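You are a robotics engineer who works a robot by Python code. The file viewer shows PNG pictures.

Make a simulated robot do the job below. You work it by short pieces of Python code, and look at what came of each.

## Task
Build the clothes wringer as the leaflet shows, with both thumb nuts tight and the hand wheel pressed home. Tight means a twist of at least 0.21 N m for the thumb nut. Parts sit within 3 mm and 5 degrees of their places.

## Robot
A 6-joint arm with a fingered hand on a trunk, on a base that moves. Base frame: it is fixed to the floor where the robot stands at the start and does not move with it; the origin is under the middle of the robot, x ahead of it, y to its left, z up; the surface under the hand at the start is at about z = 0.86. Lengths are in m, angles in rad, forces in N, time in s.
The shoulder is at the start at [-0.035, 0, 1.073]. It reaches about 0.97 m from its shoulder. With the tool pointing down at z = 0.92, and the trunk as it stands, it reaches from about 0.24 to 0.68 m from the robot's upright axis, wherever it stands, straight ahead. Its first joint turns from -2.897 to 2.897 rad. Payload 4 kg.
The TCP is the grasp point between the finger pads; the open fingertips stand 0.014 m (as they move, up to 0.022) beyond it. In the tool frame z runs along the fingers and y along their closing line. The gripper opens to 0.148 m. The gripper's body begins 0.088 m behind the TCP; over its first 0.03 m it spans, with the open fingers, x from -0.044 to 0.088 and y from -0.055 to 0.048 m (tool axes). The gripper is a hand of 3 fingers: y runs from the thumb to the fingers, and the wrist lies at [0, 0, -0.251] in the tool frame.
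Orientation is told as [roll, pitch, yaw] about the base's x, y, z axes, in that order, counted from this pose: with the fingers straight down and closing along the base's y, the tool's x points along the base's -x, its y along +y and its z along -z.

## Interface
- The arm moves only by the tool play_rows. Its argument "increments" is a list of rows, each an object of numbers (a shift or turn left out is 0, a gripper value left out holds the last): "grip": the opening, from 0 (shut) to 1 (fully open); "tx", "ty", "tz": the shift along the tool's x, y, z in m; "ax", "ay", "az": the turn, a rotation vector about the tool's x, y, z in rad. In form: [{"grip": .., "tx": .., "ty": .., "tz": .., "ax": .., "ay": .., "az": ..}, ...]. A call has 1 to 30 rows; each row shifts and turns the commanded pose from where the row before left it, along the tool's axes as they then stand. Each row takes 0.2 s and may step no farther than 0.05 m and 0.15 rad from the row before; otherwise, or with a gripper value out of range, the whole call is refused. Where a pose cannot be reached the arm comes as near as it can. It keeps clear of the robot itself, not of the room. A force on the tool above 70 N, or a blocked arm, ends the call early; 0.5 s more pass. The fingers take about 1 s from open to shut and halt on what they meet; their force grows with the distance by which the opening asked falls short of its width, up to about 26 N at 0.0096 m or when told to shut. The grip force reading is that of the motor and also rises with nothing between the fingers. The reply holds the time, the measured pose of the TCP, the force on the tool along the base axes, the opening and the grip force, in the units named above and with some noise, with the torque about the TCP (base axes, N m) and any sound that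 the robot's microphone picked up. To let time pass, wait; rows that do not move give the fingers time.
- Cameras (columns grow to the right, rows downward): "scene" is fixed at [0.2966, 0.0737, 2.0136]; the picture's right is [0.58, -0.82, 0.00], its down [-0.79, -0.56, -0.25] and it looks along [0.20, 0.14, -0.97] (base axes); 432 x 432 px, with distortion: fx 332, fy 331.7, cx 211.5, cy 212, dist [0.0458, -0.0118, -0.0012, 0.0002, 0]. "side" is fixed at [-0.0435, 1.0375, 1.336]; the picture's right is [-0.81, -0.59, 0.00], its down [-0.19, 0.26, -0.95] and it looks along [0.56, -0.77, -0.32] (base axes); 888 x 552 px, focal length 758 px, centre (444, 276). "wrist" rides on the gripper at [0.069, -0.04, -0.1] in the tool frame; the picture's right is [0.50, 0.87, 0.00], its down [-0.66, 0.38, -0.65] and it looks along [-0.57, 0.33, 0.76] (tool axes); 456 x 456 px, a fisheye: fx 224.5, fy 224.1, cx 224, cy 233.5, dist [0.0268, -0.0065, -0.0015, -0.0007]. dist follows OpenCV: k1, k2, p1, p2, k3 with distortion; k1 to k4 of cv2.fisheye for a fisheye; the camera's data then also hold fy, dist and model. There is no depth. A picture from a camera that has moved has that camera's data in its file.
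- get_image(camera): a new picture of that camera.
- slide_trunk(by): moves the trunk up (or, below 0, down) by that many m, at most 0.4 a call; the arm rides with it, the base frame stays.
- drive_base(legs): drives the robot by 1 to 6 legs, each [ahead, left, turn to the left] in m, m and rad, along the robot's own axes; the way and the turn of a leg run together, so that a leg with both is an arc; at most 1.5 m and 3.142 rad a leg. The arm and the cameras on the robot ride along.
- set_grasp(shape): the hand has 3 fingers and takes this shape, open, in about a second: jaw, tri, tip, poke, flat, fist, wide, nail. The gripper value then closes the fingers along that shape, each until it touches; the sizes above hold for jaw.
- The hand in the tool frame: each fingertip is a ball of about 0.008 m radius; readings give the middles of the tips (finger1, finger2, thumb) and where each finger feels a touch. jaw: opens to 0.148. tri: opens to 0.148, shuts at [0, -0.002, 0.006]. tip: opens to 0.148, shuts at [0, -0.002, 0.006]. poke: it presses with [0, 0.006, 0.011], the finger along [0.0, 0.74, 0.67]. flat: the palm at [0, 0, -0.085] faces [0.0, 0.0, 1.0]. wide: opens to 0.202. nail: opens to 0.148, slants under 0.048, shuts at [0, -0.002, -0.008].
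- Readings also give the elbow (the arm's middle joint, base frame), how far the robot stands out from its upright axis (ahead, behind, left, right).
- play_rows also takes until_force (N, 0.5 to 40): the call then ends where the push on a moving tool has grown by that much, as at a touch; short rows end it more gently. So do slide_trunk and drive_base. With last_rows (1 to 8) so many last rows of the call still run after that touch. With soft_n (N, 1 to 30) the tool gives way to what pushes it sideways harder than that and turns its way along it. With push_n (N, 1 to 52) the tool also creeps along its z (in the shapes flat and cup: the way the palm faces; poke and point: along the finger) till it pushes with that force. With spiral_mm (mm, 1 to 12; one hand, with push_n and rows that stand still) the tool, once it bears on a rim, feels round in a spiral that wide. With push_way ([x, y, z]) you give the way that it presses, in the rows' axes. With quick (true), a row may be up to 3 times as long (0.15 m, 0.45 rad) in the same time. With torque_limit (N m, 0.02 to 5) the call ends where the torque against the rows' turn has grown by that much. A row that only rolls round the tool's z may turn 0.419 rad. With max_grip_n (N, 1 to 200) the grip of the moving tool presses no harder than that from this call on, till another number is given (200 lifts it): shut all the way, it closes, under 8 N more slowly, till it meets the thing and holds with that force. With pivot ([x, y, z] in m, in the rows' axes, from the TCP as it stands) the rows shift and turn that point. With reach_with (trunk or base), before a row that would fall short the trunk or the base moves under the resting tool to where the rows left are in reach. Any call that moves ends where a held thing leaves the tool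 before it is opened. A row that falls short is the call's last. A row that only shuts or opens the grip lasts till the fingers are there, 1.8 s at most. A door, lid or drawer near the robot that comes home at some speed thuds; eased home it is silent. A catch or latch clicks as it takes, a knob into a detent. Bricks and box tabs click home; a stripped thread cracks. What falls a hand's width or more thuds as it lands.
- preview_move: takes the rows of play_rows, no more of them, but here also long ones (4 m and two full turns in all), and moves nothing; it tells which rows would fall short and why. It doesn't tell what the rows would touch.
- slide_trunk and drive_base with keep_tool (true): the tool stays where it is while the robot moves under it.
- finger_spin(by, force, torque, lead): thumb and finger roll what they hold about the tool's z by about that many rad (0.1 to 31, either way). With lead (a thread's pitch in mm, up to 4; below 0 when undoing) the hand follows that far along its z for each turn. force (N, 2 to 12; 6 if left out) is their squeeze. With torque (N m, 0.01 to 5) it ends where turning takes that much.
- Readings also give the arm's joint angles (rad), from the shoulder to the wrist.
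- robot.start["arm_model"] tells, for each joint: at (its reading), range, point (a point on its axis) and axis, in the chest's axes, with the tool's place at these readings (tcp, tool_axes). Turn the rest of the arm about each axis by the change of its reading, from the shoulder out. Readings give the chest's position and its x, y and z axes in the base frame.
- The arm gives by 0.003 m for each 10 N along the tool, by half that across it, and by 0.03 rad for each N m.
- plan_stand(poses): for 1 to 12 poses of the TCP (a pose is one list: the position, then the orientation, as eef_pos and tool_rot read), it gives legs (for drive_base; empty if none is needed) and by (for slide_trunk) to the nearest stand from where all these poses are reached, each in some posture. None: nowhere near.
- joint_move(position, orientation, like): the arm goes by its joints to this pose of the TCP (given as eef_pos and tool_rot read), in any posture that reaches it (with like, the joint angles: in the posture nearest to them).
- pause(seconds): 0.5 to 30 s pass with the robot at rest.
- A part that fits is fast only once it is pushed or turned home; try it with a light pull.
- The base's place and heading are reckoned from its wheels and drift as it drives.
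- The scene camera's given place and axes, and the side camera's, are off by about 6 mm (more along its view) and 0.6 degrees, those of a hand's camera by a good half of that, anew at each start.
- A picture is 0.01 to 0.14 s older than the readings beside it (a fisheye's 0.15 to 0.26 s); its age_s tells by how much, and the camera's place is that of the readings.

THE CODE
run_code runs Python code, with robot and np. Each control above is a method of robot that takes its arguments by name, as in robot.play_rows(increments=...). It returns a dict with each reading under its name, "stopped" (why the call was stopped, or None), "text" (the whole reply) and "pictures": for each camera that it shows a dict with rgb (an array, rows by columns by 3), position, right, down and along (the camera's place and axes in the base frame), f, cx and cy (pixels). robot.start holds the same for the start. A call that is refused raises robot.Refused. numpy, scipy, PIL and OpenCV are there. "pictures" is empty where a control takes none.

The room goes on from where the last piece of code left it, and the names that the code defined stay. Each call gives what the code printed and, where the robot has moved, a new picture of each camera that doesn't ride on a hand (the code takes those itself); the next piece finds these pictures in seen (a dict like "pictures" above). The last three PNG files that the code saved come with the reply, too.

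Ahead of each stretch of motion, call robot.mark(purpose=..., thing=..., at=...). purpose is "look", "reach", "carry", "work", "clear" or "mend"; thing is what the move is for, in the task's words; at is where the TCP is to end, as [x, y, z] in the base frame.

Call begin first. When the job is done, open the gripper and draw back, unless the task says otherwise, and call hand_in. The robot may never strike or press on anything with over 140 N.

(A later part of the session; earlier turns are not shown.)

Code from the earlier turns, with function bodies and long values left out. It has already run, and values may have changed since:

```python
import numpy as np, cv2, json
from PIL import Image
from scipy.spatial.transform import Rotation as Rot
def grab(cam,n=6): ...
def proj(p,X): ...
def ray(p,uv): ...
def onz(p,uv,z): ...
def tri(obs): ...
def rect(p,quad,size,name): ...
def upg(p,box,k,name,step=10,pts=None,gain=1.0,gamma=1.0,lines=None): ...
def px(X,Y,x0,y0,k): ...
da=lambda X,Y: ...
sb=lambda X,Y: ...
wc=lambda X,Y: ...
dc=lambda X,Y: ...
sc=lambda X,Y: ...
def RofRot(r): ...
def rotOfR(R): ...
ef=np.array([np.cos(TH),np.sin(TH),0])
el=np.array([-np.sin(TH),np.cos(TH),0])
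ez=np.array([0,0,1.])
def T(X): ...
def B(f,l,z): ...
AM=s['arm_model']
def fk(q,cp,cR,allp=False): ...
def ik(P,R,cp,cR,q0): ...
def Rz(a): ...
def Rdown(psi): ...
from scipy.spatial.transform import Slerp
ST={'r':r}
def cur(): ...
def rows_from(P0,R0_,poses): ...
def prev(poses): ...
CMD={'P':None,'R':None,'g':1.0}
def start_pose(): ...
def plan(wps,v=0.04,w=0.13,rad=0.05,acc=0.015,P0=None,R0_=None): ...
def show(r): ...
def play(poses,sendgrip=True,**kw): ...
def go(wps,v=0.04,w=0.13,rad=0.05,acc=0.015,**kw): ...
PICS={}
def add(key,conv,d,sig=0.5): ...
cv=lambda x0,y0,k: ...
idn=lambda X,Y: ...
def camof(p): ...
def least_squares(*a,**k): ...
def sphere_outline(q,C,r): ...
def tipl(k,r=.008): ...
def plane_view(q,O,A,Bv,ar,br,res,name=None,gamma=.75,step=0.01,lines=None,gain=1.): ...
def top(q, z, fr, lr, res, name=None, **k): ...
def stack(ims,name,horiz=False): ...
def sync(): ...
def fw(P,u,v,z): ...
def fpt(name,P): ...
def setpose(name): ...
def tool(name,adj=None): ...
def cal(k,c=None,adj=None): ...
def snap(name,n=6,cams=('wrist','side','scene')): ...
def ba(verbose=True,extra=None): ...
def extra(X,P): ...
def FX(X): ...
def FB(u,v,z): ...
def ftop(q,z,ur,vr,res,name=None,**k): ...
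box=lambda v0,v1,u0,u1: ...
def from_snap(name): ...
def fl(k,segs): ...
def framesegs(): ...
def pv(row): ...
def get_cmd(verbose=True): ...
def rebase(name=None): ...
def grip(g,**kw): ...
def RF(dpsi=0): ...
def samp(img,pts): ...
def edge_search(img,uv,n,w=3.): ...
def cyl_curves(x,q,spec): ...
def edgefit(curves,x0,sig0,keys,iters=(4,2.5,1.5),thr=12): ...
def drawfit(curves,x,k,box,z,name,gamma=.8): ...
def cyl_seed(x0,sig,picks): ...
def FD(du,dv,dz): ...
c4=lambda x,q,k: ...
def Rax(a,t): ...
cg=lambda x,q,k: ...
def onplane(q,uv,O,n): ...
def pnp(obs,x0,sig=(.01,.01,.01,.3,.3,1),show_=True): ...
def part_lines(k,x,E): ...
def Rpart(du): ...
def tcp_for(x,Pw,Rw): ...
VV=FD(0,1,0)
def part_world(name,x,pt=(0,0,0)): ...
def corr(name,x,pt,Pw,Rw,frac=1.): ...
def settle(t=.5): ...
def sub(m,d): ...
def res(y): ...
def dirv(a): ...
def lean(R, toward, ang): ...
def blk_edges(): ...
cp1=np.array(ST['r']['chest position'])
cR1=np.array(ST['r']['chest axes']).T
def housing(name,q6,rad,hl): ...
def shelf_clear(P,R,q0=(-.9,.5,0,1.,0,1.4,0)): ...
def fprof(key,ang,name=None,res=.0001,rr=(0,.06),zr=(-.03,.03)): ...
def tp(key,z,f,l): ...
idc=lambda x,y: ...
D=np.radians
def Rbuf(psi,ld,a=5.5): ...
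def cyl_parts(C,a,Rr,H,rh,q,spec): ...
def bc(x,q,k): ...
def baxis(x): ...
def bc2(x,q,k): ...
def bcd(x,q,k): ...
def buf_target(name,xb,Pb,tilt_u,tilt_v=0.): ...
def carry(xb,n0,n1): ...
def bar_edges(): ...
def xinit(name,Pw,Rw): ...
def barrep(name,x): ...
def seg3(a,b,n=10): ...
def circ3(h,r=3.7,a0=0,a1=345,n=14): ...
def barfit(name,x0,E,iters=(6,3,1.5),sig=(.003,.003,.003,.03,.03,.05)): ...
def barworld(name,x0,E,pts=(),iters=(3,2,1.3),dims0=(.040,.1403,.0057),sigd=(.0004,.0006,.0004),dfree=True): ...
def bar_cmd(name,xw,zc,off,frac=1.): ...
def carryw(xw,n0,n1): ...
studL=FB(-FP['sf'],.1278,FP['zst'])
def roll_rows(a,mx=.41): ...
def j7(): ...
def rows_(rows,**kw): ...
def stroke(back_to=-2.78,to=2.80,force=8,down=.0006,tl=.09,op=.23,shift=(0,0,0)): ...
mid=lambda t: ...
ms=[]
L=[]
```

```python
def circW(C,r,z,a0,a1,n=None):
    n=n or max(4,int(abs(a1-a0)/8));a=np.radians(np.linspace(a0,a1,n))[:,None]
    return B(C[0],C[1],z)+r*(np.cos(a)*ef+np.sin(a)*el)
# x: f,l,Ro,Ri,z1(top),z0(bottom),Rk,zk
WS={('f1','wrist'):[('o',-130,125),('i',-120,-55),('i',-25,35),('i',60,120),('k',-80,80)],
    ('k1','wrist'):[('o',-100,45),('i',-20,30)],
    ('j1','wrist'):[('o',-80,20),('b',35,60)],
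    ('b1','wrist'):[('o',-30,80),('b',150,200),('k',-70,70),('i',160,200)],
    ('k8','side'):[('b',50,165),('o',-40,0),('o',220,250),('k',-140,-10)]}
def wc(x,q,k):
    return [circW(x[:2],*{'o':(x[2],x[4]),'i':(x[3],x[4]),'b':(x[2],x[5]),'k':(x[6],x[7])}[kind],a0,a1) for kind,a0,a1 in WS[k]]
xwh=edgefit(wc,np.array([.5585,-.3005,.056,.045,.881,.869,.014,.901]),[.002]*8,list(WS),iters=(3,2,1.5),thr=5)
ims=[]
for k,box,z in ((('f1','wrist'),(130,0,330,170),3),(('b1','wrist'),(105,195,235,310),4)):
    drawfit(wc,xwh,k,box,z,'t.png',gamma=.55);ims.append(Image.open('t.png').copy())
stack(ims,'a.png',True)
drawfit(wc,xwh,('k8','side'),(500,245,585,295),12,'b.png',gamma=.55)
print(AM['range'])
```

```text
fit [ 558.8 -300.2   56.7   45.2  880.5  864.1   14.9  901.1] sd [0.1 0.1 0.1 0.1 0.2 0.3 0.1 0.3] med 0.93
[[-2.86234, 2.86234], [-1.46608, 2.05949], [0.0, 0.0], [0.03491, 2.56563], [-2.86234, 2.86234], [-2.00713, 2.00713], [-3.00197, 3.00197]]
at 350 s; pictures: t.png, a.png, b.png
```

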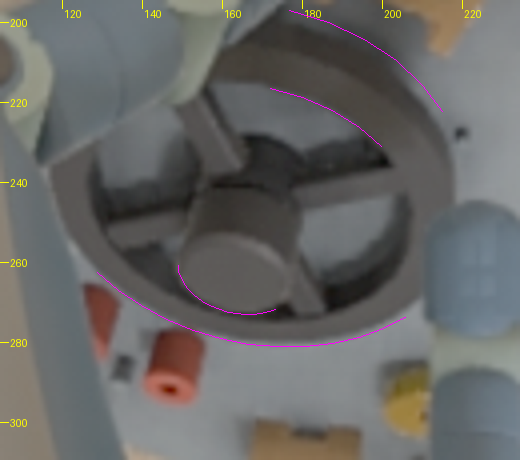

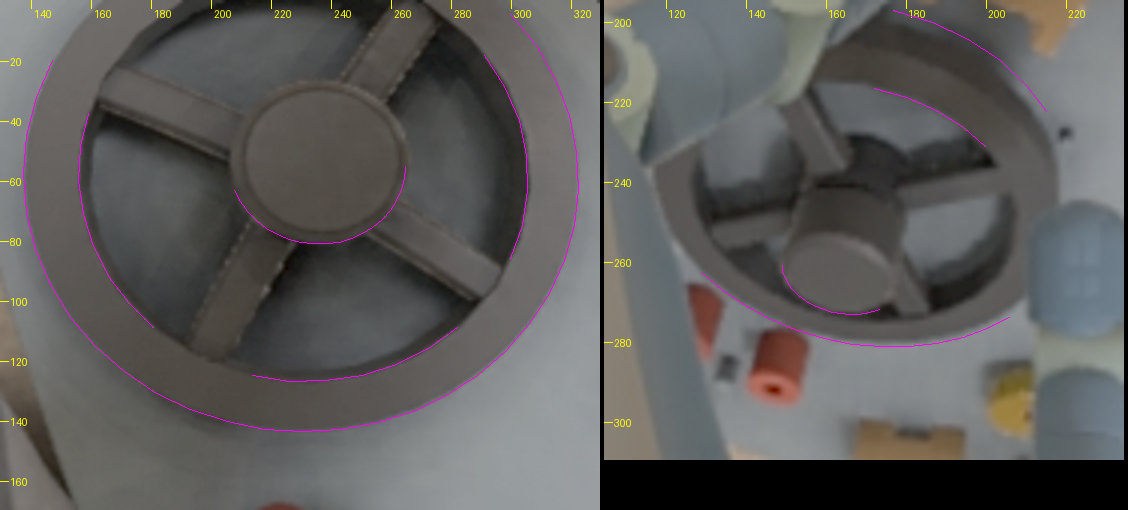

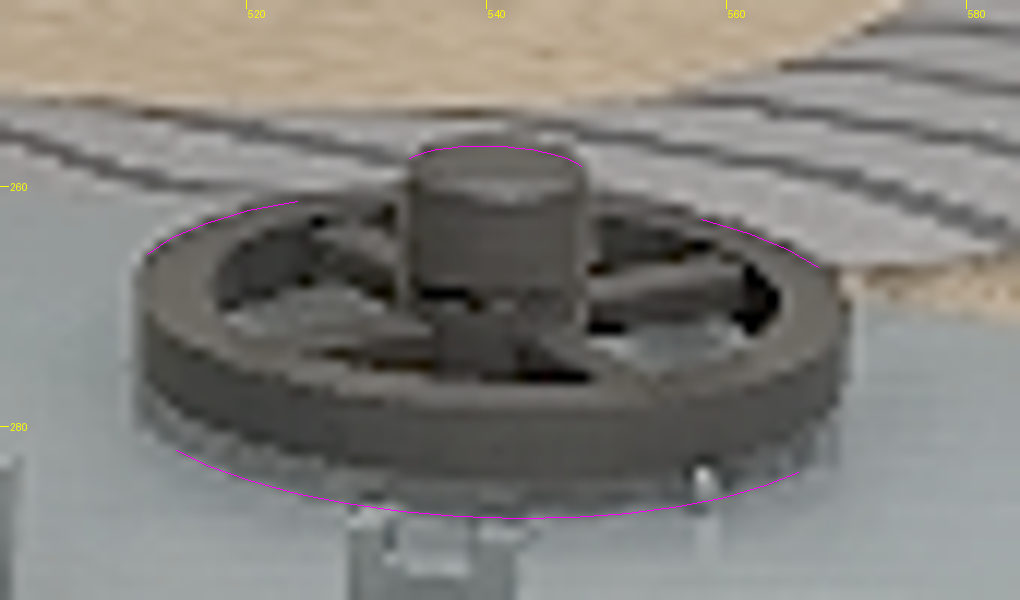

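```python
WC=B(.5588,-.3002,0)
al=D(10)
Rg=lean(Rdown(D(-118)),dirv(D(92)),al)
Gp=WC+.892*ez           # knob axis point at fingertip level
Pg=Gp-Rg[:,2]*.0155
# wheel frame: z = knob direction, x = towards the camera side
Rw0=np.stack([dirv(D(92)),np.cross(ez,dirv(D(92))),ez],1)
Rw1=np.stack([ez,np.cross(-VV,ez),-VV],1)
dRw=Rw1@Rw0.T;Rf=dRw@Rg
AX=lambda v:FB(0,v,.9324)
def tcp_at(vmouth): return AX(vmouth-(.892-.8628))-Rf[:,2]*.0155
print('pick',T(Pg),T(Rg[:,2]),'final',T(tcp_at(-.170)),T(Rf[:,2]))
q,e=ik(Pg,Rg,cp1,cR1,(.7,.4,0,1.6,.1,1,-.3));print(q.round(2),e)
sl=Slerp([0,1],Rot.from_matrix([Rg,Rf]))
Ph=tcp_at(-.187-.015)
wps=[(Pg+.06*ez,Rg,None),(B(.565,-.12,1.03),sl(.35).as_matrix(),None),(B(.572,.14,1.01),sl(.93).as_matrix(),None),(Ph+.02*ez-.02*VV,Rf,None),(Ph,Rf,None)]
pl=plan(wps,v=.035,w=.11,acc=.008,rad=.05,P0=Pg,R0_=Rg);print(len(pl))
def lowpts(P,R,q):
    _,_,pts=fk(q,cp1,cR1,True);Wr=P-R[:,2]*.247;fa=Wr-pts[3];fa/=np.linalg.norm(fa);ax=np.cross(fa,R[:,2]);ax/=np.linalg.norm(ax);e1=np.cross(ax,fa)
    t=np.linspace(0,2*np.pi,36)[:,None];rad=np.cos(t)*R[:,0]+np.sin(t)*R[:,1]
    S=[Wr+s_*ax+.037*(np.cos(t)*fa+np.sin(t)*e1) for s_ in np.linspace(-.037,.037,5)]
    S+=[P-R[:,2]*z+r*rad for z,r in((.085,.055),(.10,.056),(.125,.055),(.14,.048),(.155,.04),(.17,.035),(.19,.046),(.21,.046),(.225,.046))]
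    S=T(np.concatenate(S));d=[]
    for f0,l0 in((.525,.085),(.601,.085),(.525,-.165),(.601,-.165)):
        lo=np.array([f0-.014,l0-.006,.8]);hi=np.array([f0+.014,l0+.006,.896]);d.append(np.linalg.norm(np.maximum(0,np.maximum(lo-S,S-hi)),axis=1).min())
    return round(min(d),3),S[:,2].min().round(3)
for p in pl[::2]+[(tcp_at(-.165),Rf,None)]:
    q,e=ik(p[0],p[1],cp1,cR1,q);print(T(p[0]).round(3),q.round(2),round(e,4),lowpts(p[0],p[1],q))
```

```text
pick [ 0.5587 -0.2975  0.9073] [ 0.0061 -0.1735 -0.9848] final [0.5713 0.263  0.9351] [-0.0187  0.9846 -0.1736]
[ 0.72  0.49  0.    1.67 -0.02  0.73 -0.24] 3.2628028697876303e-12
23
[ 0.559 -0.298  0.912] [ 0.72  0.48  0.    1.67 -0.02  0.74 -0.24] 0.0 (np.float64(0.108), np.float64(0.986))
[ 0.559 -0.297  0.945] [ 0.73  0.44  0.    1.65 -0.01  0.81 -0.25] 0.0 (np.float64(0.137), np.float64(1.019))
[ 0.56  -0.258  0.981] [ 0.72  0.38  0.    1.62  0.09  0.98 -0.3 ] 0.0 (np.float64(0.17), np.float64(1.063))
[ 0.562 -0.193  1.004] [ 0.7   0.33  0.    1.62  0.24  1.17 -0.35] 0.0 (np.float64(0.195), np.float64(1.08))
[ 0.565 -0.127  1.024] [ 0.67  0.31  0.    1.64  0.38  1.33 -0.36] 0.0 (np.float64(0.193), np.float64(1.085))
[ 0.567 -0.064  1.026] [ 0.64  0.31  0.    1.69  0.53  1.43 -0.38] 0.0 (np.float64(0.172), np.float64(1.068))
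[ 0.568 -0.002  1.021] [ 0.6   0.34  0.    1.77  0.69  1.49 -0.43] 0.0 (np.float64(0.158), np.float64(1.042))
[0.57  0.061 1.016] [ 0.54  0.38  0.    1.86  0.85  1.55 -0.48] 0.0 (np.float64(0.164), np.float64(1.015))
[0.571 0.123 1.009] [ 0.45  0.45  0.    1.95  1.02  1.6  -0.57] 0.0 (np.float64(0.106), np.float64(0.986))
[0.572 0.18  0.979] [ 0.35  0.54  0.    2.01  1.15  1.57 -0.68] 0.0 (np.float64(0.049), np.float64(0.944))
[0.572 0.219 0.947] [ 0.26  0.63  0.    2.03  1.24  1.54 -0.76] 0.0 (np.float64(0.02), np.float64(0.908))
[0.572 0.231 0.935] [ 0.24  0.65  0.    2.04  1.26  1.52 -0.79] 0.0 (np.float64(0.012), np.float64(0.896))
[0.571 0.268 0.935] [ 0.15  0.64  0.    2.07  1.34  1.48 -0.79] 0.0 (np.float64(0.029), np.float64(0.896))
at 350 s; pictures: none, as the robot has not moved
```

```python
rebase()
P0,R0c=CMD['P'].copy(),CMD['R'].copy()
robot.mark(purpose='clear',thing='thumb nut',at=[float(x) for x in P0+.045*ez])
grip(.28)
Ph=Pg-Rg[:,2]*.030
mid=lambda t:Slerp([0,1],Rot.from_matrix([R0c,Rg]))(t).as_matrix()
wps=[(P0+.048*ez-.002*ef,R0c,None),(B(.535,.26,1.118),mid(.4),None),(B(.555,-.23,1.0),mid(.97),None),(Ph-Rg[:,2]*.03,Rg,None),(Ph,Rg,None)]
pl=plan(wps,v=.045,acc=.012,rad=.025);print(len(pl),[shelf_clear(p[0],p[1])[0] for p in pl[:6]])
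q=np.array(ST['r']['joint angles']);J=[]
for p in pl: q,e=ik(p[0],p[1],cp1,cR1,q);J.append(q[-1].round(2))
print(J)
robot.mark(purpose='reach',thing='hand wheel',at=[float(x) for x in Pg])
play(pl,sendgrip=False);settle();snap('w1');rebase('w1')
stack([top(('w1','wrist'),z,(.49,.63),(-.23,-.37),.00028,gamma=.55) for z in(.902,.881)],'a.png',True)
upg(PICS['w1','side'],(150,350,280,450),8,'b.png',gamma=.7)
```

```text
cmd [0.535  0.6042 1.0718] [ -0.19  -0.16 164.18] fit 0.0009
t 352.0 stopped None TCP(flz) [0.5381 0.6047 1.0697] rot [ -0.46   0.11 165.15] F(flz) [ 0.6  0.2 -0.8] M [ 0.013  0.059 -0.02 ]
   mean force: [0.17, 0.27, 0.31] | opening: 0.0438 | grasp_force: 0.0 | fingertips: [[0.025, 0.0147, 0.0065], [-0.0249, 0.0158, 0.0049], [-0.0003, -0.0288, 0.006]] | joint angles: [-1.023, 0.649, 0.0, 0.942, -0.145, 1.454, 2.831] | joints allow a turn about the tool's z of: [0.175, -5.76] | trunk [-0.225, 0.092]
26 [0.021, 0.022, 0.03, 0.056, 0.087, 0.12]
[np.float64(2.85), np.float64(2.85), np.float64(2.82), np.float64(2.73), np.float64(2.62), np.float64(2.5), np.float64(2.38), np.float64(2.24), np.float64(2.1), np.float64(1.94), np.float64(1.78), np.float64(1.61), np.float64(1.43), np.float64(1.25), np.float64(1.07), np.float64(0.88), np.float64(0.7), np.float64(0.53), np.float64(0.36), np.float64(0.2), np.float64(0.05), np.float64(-0.1), np.float64(-0.19), np.float64(-0.24), np.float64(-0.24), np.float64(-0.24)]
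t 357.7 stopped None TCP(flz) [ 0.5624 -0.2937  0.9367] rot [   5.1    -8.37 -118.47] F(flz) [-0.6  0.   0.5] M [ 0.005 -0.022 -0.04 ]
   opening: 0.0434 | grasp_force: 0.0 | fingertips: [[0.025, 0.0147, 0.0065], [-0.0251, 0.0141, 0.0059], [-0.0003, -0.0288, 0.006]] | joint angles: [0.717, 0.447, 0.0, 1.656, -0.014, 0.792, -0.236] | joints allow a turn about the tool's z of: [3.142, -2.793] | trunk [-0.225, 0.092]
t 358.2 stopped None TCP(flz) [ 0.5624 -0.2938  0.937 ] rot [   5.1    -8.37 -118.47] F(flz) [-0.1 -0.3  0.5] M [-0.022 -0.005 -0.04 ]
   mean force: [-0.61, -0.06, 0.07] | opening: 0.0434 | grasp_force: 0.2 | fingertips: [[0.025, 0.0147, 0.0065], [-0.0251, 0.0141, 0.0059], [-0.0003, -0.0288, 0.006]] | joint angles: [0.717, 0.445, 0.0, 1.656, -0.014, 0.792, -0.236] | trunk [-0.225, 0.092]
w1 pose [ 0.5619 -0.2931  0.9376] [   5.06   -8.39 -118.49]
cmd [ 0.5585 -0.2918  0.9367] [   5.09   -8.62 -118.44] fit 0.0009
  measured-commanded [ 3.4 -1.3  0.9] [ 0.21 -0.08 -0.05]
at 358 s; pictures: scene, side, a.png, b.png
```

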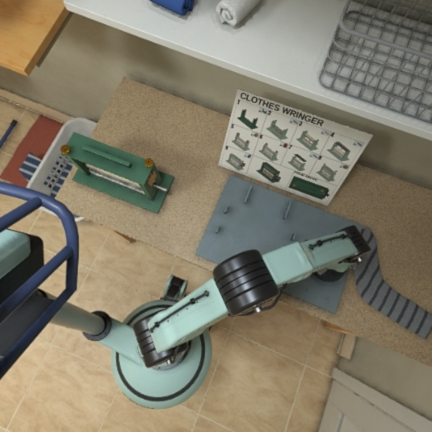

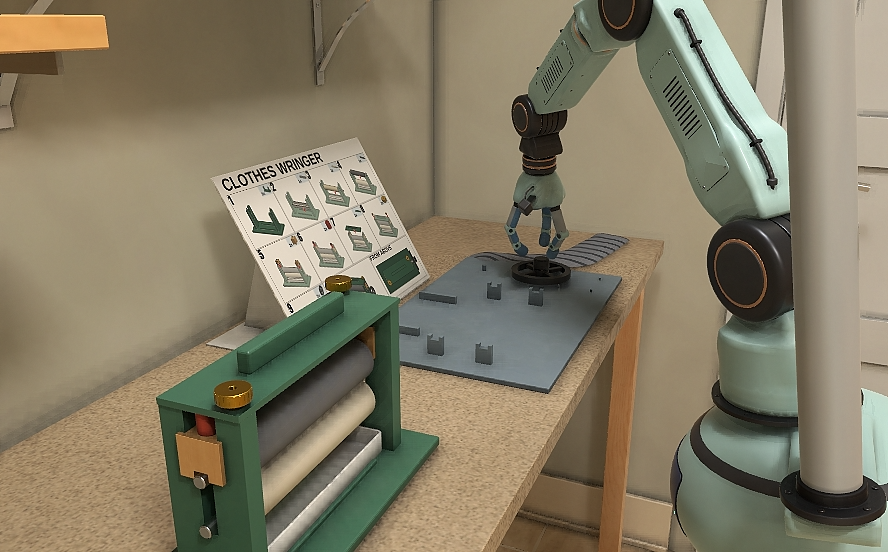

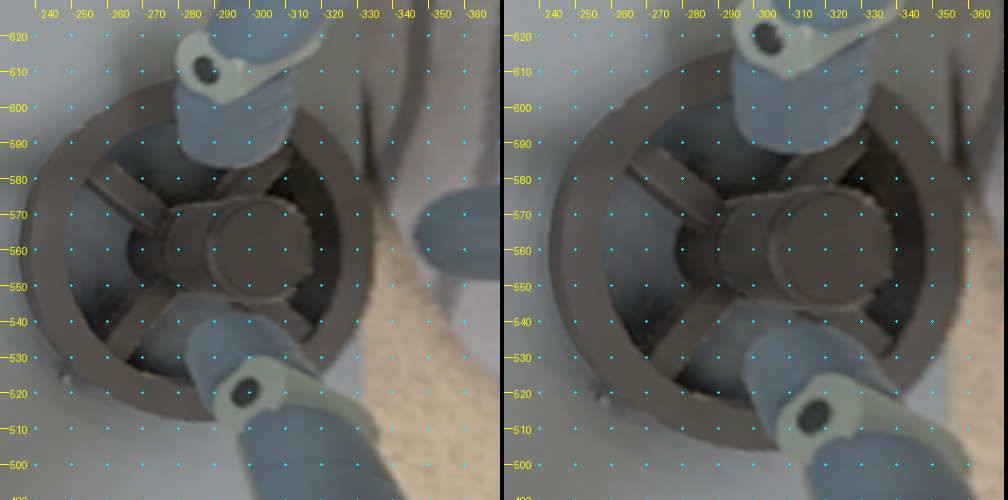

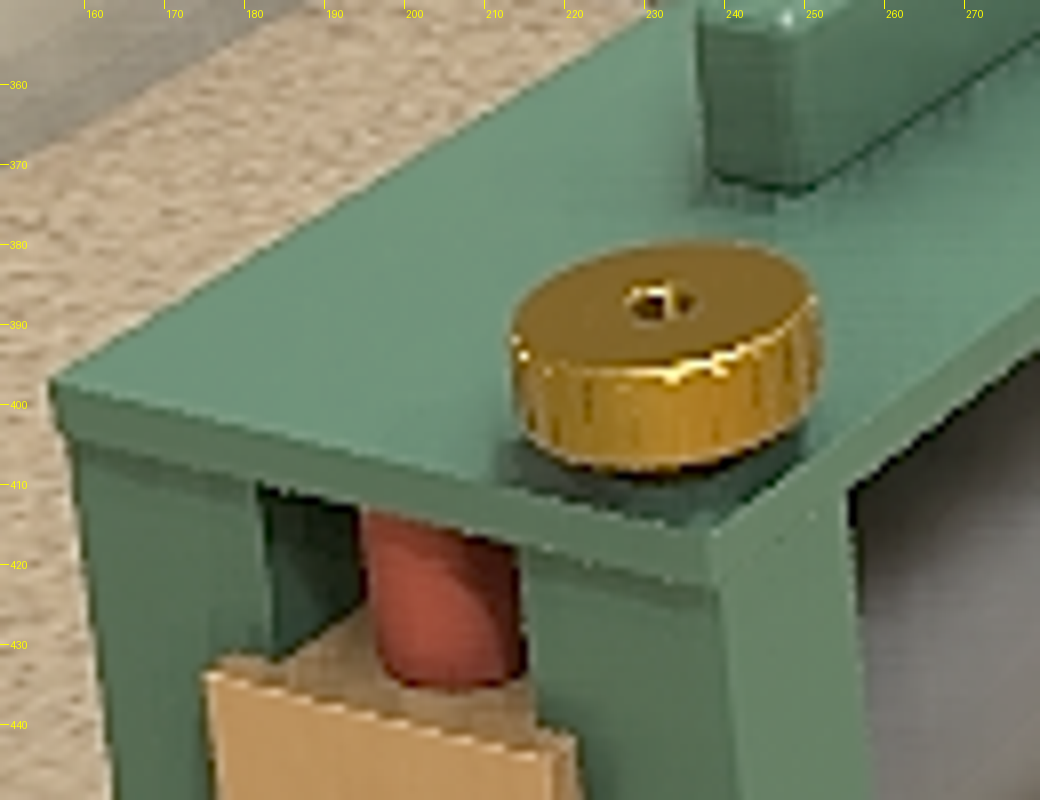

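```python
import inspect
print(WC, T(Gp), T(Pg))
print(Rg, Rf)
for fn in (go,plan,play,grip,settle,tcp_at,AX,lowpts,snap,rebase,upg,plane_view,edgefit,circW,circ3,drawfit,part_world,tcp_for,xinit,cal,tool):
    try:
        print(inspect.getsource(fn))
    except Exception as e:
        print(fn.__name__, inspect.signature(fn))
print(ST['r']['text'])
```

```text
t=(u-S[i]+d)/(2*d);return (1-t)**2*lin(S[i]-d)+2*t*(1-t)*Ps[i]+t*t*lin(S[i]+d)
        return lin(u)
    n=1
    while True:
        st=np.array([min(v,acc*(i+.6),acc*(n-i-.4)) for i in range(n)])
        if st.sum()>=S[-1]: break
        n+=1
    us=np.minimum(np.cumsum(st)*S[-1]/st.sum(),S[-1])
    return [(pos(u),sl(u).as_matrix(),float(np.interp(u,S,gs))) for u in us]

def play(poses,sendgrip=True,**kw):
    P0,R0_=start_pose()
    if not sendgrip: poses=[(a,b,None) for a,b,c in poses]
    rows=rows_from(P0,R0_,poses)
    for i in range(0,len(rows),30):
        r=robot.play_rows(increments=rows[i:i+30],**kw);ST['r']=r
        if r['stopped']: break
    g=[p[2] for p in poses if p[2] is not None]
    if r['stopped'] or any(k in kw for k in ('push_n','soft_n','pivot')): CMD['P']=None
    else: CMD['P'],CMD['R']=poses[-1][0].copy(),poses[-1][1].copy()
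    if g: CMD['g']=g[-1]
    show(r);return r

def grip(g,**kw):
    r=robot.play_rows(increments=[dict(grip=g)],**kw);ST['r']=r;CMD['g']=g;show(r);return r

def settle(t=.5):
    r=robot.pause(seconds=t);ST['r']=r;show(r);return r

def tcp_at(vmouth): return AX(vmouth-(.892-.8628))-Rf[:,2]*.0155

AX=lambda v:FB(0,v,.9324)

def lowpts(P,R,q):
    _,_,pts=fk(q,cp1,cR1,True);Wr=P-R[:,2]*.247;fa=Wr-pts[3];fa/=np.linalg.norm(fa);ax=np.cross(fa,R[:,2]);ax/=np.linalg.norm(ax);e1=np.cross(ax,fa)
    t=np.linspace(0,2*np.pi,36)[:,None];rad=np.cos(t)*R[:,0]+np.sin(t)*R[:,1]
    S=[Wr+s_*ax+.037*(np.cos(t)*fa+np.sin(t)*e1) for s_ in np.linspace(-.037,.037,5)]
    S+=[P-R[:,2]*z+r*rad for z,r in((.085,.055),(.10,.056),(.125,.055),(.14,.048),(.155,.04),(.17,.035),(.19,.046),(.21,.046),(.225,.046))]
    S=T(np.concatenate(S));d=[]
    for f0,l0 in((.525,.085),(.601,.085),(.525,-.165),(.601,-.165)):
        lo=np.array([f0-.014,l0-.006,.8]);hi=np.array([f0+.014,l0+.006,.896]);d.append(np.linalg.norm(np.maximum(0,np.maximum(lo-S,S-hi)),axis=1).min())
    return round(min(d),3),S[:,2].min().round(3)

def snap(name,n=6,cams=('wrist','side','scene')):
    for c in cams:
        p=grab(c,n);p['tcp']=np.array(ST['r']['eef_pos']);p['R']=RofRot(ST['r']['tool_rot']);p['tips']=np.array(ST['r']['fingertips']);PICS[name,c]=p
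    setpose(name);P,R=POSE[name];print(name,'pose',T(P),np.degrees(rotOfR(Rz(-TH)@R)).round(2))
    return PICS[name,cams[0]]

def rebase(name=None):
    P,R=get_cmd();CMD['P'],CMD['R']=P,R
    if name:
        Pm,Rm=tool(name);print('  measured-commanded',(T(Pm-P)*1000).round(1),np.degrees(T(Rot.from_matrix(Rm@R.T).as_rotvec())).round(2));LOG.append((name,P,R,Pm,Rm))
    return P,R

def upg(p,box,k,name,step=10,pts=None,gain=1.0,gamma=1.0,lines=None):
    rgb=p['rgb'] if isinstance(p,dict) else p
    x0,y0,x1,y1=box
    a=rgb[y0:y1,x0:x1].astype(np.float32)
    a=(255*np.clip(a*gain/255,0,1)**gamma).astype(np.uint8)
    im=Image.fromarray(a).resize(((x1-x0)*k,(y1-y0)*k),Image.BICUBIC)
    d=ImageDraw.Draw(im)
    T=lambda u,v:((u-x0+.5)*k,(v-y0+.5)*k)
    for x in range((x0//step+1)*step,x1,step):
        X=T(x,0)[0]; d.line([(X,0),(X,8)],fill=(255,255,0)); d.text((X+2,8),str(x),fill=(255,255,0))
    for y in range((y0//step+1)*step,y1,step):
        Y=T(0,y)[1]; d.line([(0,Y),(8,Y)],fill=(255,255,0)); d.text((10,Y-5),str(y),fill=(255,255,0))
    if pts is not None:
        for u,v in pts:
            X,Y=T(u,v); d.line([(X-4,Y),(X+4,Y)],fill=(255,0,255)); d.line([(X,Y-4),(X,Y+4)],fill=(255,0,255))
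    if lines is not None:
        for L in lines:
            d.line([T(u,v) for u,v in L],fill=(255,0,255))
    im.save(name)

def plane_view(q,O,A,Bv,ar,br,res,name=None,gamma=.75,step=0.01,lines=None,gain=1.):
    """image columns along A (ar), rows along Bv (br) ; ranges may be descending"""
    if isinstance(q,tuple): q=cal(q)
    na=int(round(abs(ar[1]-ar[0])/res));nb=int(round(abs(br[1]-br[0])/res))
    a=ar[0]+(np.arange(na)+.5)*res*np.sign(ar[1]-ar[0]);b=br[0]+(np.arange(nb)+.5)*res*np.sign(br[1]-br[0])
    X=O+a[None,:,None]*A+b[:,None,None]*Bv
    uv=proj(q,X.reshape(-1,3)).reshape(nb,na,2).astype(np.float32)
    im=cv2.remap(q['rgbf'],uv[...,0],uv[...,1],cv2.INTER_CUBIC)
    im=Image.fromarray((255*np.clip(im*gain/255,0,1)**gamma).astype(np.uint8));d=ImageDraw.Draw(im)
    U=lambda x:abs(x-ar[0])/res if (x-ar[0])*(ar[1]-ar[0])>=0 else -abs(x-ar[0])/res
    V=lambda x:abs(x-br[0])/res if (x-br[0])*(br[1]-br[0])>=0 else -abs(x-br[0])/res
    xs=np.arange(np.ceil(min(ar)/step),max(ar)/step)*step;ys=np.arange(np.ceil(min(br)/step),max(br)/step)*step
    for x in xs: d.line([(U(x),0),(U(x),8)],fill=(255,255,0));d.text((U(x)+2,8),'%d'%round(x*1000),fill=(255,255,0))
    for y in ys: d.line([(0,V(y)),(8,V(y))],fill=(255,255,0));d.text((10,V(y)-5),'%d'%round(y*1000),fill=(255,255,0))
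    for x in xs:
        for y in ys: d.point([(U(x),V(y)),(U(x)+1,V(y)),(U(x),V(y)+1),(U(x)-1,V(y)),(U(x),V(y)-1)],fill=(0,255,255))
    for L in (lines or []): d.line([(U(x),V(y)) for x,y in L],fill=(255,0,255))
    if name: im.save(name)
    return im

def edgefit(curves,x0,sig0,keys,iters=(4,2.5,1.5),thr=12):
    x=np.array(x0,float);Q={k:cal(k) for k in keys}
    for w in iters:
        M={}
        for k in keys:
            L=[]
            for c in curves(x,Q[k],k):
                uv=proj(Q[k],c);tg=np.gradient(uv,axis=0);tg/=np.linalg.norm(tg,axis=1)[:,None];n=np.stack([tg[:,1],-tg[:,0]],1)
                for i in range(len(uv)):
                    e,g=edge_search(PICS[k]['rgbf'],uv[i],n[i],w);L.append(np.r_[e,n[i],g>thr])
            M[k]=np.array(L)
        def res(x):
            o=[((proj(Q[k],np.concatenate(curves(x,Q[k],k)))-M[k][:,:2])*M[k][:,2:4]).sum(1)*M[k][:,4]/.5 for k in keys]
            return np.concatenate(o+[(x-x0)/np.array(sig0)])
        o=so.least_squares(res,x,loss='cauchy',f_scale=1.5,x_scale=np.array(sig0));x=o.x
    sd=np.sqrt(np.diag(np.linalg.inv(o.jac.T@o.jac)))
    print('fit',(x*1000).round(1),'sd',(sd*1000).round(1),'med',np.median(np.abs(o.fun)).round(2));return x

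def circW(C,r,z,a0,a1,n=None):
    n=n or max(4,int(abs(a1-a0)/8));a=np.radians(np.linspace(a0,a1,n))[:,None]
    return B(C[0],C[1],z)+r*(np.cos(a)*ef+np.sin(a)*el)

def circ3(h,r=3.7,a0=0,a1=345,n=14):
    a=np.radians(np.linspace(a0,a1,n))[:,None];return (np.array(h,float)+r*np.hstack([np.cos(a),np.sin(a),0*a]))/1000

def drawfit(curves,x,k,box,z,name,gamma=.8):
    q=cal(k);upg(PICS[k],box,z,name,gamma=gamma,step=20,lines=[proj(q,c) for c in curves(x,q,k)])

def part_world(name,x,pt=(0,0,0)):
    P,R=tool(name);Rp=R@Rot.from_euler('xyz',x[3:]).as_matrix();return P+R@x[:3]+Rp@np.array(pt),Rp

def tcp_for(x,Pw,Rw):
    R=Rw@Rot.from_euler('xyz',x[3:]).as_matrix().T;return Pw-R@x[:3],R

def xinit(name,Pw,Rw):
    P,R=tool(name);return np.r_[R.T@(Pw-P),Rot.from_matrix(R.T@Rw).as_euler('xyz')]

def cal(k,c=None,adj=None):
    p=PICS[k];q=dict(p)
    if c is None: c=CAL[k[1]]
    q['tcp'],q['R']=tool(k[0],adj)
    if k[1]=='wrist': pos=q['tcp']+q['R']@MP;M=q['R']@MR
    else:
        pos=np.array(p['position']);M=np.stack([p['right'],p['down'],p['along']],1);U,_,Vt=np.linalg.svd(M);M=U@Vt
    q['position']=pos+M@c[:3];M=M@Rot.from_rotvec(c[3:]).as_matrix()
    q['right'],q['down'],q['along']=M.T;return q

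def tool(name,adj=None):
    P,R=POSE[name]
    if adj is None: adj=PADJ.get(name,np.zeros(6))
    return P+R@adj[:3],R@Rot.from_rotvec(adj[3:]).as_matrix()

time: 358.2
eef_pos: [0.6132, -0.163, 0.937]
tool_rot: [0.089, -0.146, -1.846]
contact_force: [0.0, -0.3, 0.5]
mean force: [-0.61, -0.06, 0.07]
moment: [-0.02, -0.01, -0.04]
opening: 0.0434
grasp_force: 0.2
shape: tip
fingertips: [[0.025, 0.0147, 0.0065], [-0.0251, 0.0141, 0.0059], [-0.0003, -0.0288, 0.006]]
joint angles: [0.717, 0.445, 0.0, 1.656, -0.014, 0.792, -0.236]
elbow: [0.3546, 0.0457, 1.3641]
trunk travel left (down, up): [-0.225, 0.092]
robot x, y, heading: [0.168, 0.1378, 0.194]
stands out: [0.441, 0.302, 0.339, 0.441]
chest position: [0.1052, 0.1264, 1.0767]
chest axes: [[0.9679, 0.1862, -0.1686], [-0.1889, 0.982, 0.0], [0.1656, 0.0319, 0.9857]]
at 358 s; pictures: none, as the robot has not moved
```

```python
print(WC, T(Gp), T(Pg))
print(Rg.round(3), Rf.round(3))
Image.fromarray(PICS['w1','wrist']['rgb']).resize((912,912),Image.BICUBIC).save('a.png')
Image.fromarray(PICS['w1','side']['rgb']).save('b.png')
Image.fromarray(PICS['w1','scene']['rgb']).resize((864,864),Image.BICUBIC).save('c.png')
```

```text
[ 0.6111 -0.17    0.    ] [ 0.5588 -0.3002  0.892 ] [ 0.5587 -0.2975  0.9073]
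[[ 0.267  0.963  0.044]
 [ 0.952 -0.257 -0.168]
 [-0.15   0.087 -0.985]] [[ 0.45   0.862 -0.235]
 [ 0.265  0.122  0.956]
 [ 0.853 -0.492 -0.174]]
at 358 s; pictures: a.png, b.png, c.png
```

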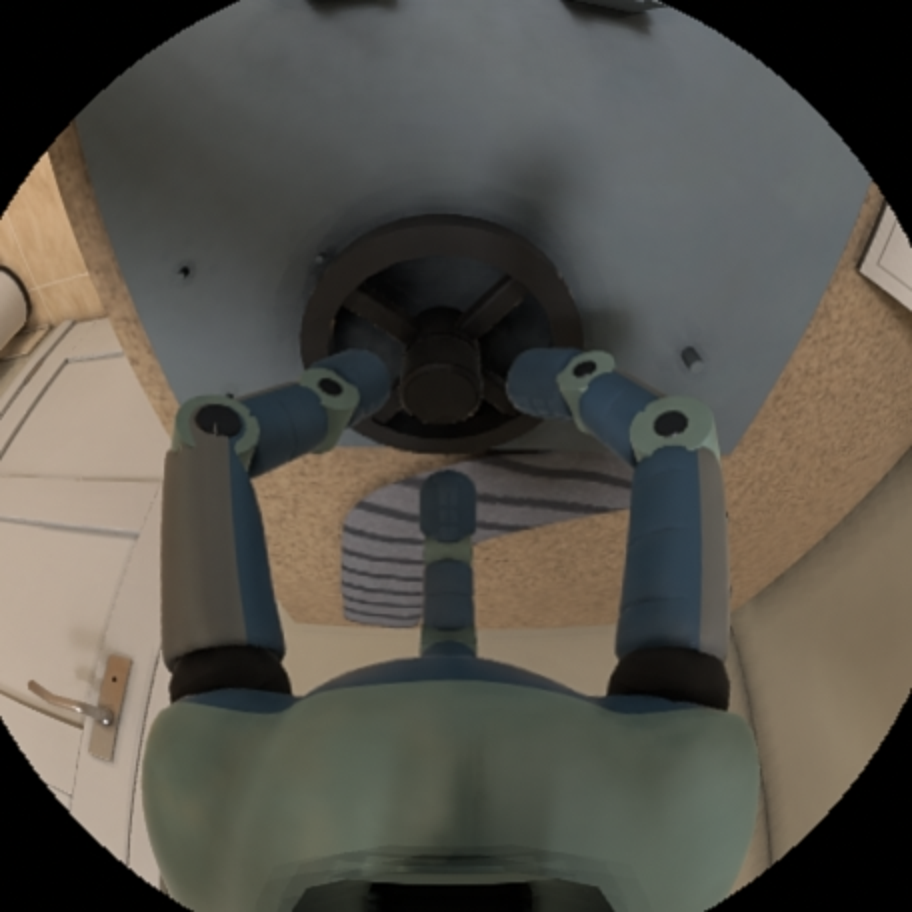

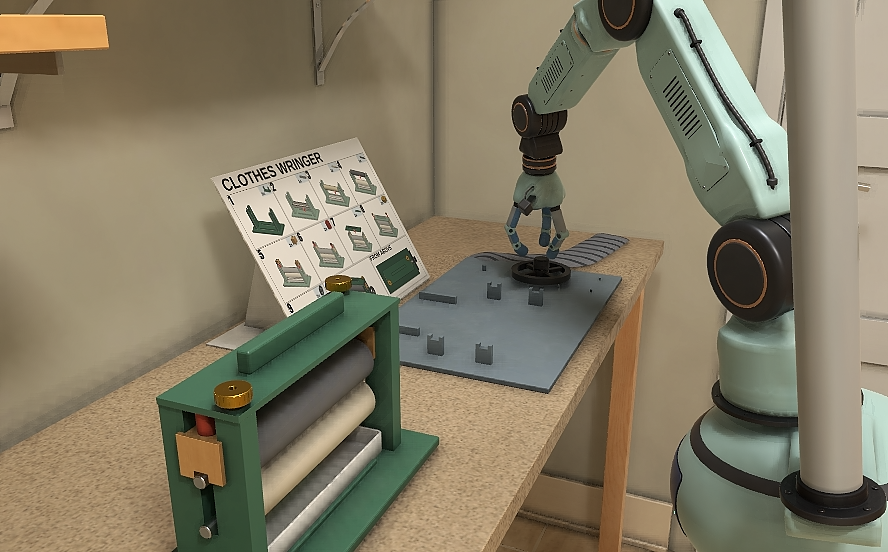

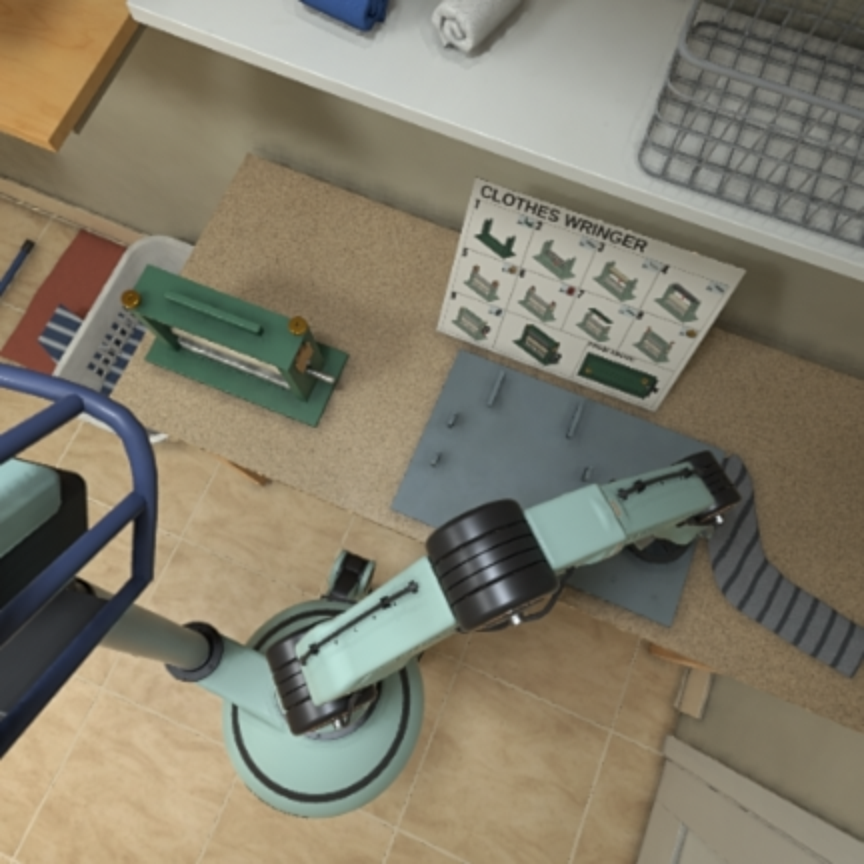

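```python
WC=B(.5592,-.3007,0);Gp=WC+.892*ez;Pg=Gp-Rg[:,2]*.0155
robot.mark(purpose='reach',thing='hand wheel',at=[float(x) for x in Pg])
r=go([(Pg,Rg,None)],v=.012,acc=.005,until_force=4)
settle(.5);snap('w2');rebase('w2')
upg(PICS['w2','wrist'],(110,60,340,290),4,'a.png',step=20,gamma=.6)
upg(PICS['w2','side'],(490,200,600,300),8,'b.png',step=20,gamma=.7)
```

```text
t 359.9 stopped None TCP(flz) [ 0.5589 -0.2987  0.907 ] rot [   5.1    -8.37 -118.47] F(flz) [ 0.4 -0.7 -0.3] M [ 0.02  -0.004 -0.02 ]
   opening: 0.0434 | grasp_force: 0.0 | fingertips: [[0.025, 0.0147, 0.0065], [-0.0251, 0.0141, 0.0059], [-0.0003, -0.0288, 0.006]] | joint angles: [0.721, 0.496, 0.0, 1.67, -0.014, 0.728, -0.237] | joints allow a turn about the tool's z of: [3.142, -2.793] | trunk [-0.225, 0.092]
t 360.4 stopped None TCP(flz) [ 0.5588 -0.2987  0.9073] rot [   5.1    -8.37 -118.47] F(flz) [ 0.2 -0.3  0.3] M [-0.015  0.024 -0.01 ]
   mean force: [0.35, 0.36, -0.44] | opening: 0.0434 | grasp_force: 0.0 | fingertips: [[0.025, 0.0147, 0.0065], [-0.0251, 0.0141, 0.0059], [-0.0003, -0.0288, 0.006]] | joint angles: [0.723, 0.496, 0.0, 1.67, -0.014, 0.728, -0.237] | trunk [-0.225, 0.092]
w2 pose [ 0.559  -0.2991  0.9072] [   5.1    -8.37 -118.53]
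cmd [ 0.5591 -0.2982  0.9072] [   5.03   -8.65 -118.37] fit 0.0007
  measured-commanded [-0.2 -0.8 -0. ] [ 0.22 -0.2  -0.16]
at 360 s; pictures: scene, side, a.png, b.png
```

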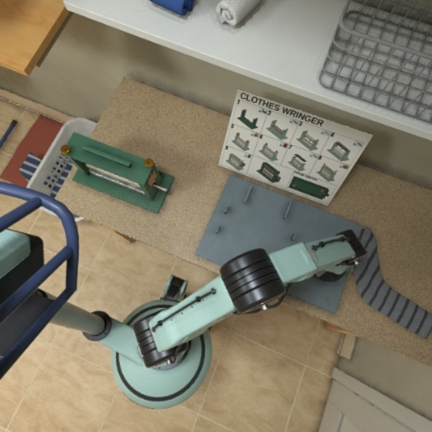

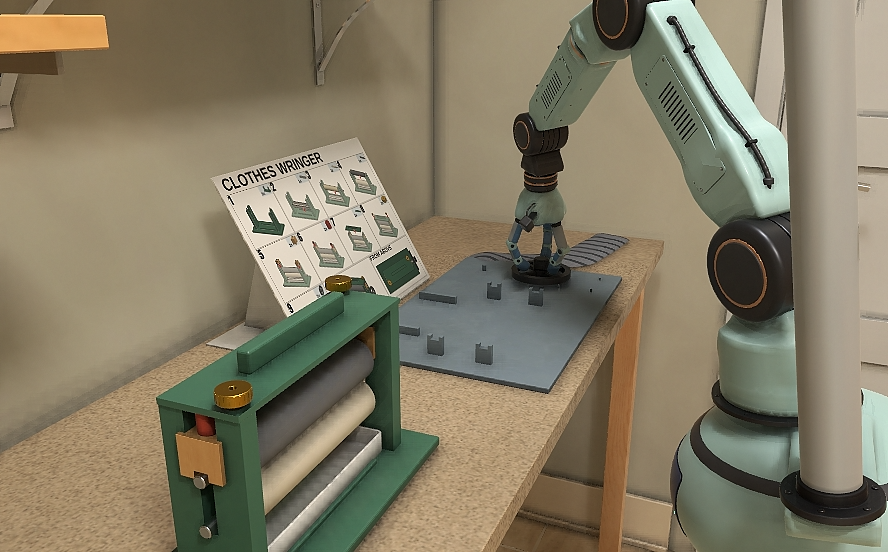

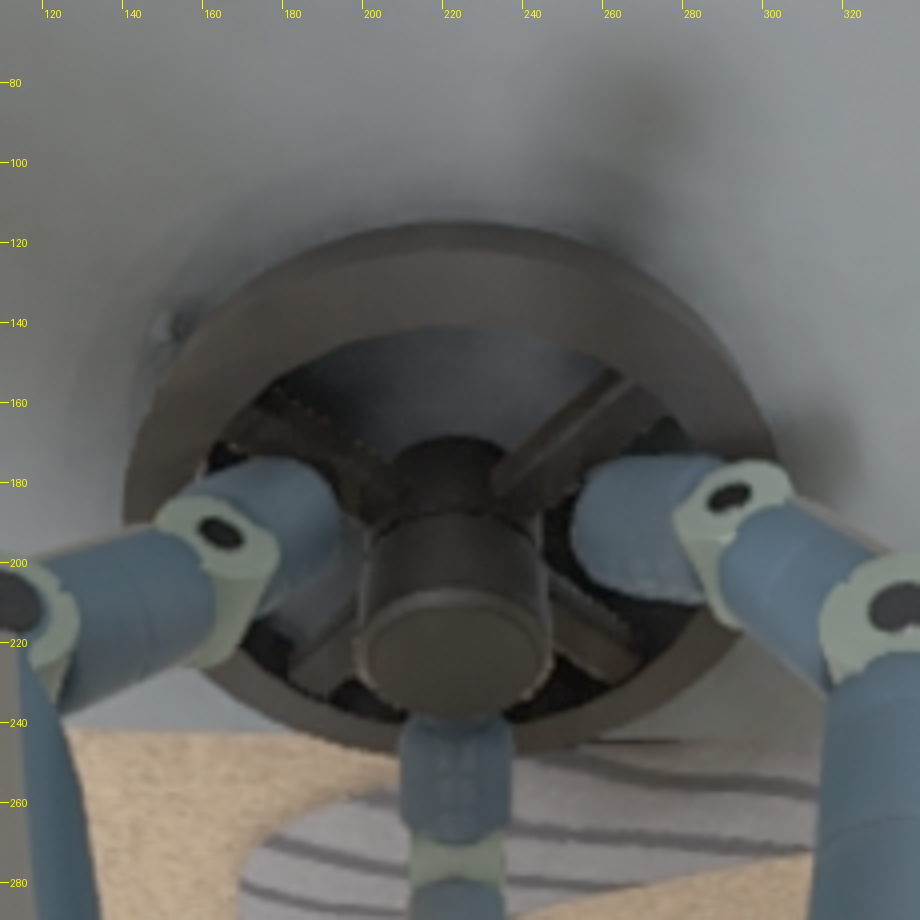

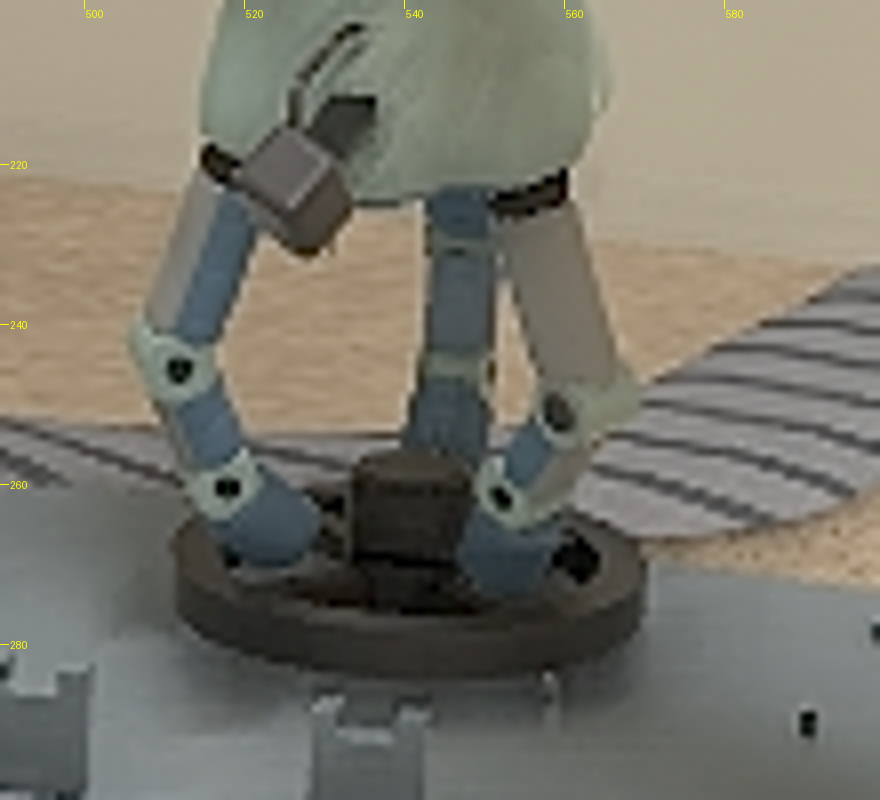

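```python
r=grip(0.0,max_grip_n=26)
settle(.5);snap('w3');rebase('w3')
upg(PICS['w3','wrist'],(110,60,340,290),4,'a.png',step=20,gamma=.6)
upg(PICS['w3','side'],(490,200,600,300),8,'b.png',step=20,gamma=.7)
```

```text
t 361.8 stopped None TCP(flz) [ 0.5589 -0.2987  0.9071] rot [   5.1    -8.37 -118.47] F(flz) [ 0.1  0.4 -0.3] M [0.019 0.037 0.01 ]
   mean force: [-0.26, -0.22, -0.14] | opening: 0.0274 | grasp_force: 18.4 | fingertips: [[0.0153, 0.0088, 0.0049], [-0.0182, 0.0113, 0.0048], [-0.0003, -0.0207, 0.0049]] | touch: [[0.0118, 0.0069, 0.0051], [-0.0139, 0.0083, 0.0038], [-0.001, -0.0151, 0.0048]] | joint angles: [0.723, 0.496, 0.0, 1.67, -0.014, 0.728, -0.239] | joints allow a turn about the tool's z of: [3.142, -2.793] | trunk [-0.225, 0.092]
t 362.3 stopped None TCP(flz) [ 0.5589 -0.2987  0.9071] rot [   5.1    -8.37 -118.47] F(flz) [0.3 0.6 0.3] M [ 0.027 -0.016 -0.01 ]
   mean force: [0.0, 0.32, 0.12] | opening: 0.0273 | grasp_force: 18.5 | fingertips: [[0.0153, 0.0088, 0.0049], [-0.0182, 0.0113, 0.0048], [-0.0003, -0.0207, 0.0049]] | touch: [[0.0114, 0.007, 0.0042], [-0.014, 0.0079, 0.0038], [-0.0007, -0.0147, 0.0048]] | joint angles: [0.723, 0.496, 0.0, 1.67, -0.014, 0.728, -0.239] | trunk [-0.225, 0.092]
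w3 pose [ 0.5591 -0.2991  0.9071] [   5.1    -8.36 -118.53]
cmd [ 0.5593 -0.2981  0.907 ] [   5.05   -8.64 -118.37] fit 0.0011
  measured-commanded [-0.3 -1.   0.1] [ 0.23 -0.18 -0.15]
at 362 s; pictures: scene, side, a.png, b.png
```

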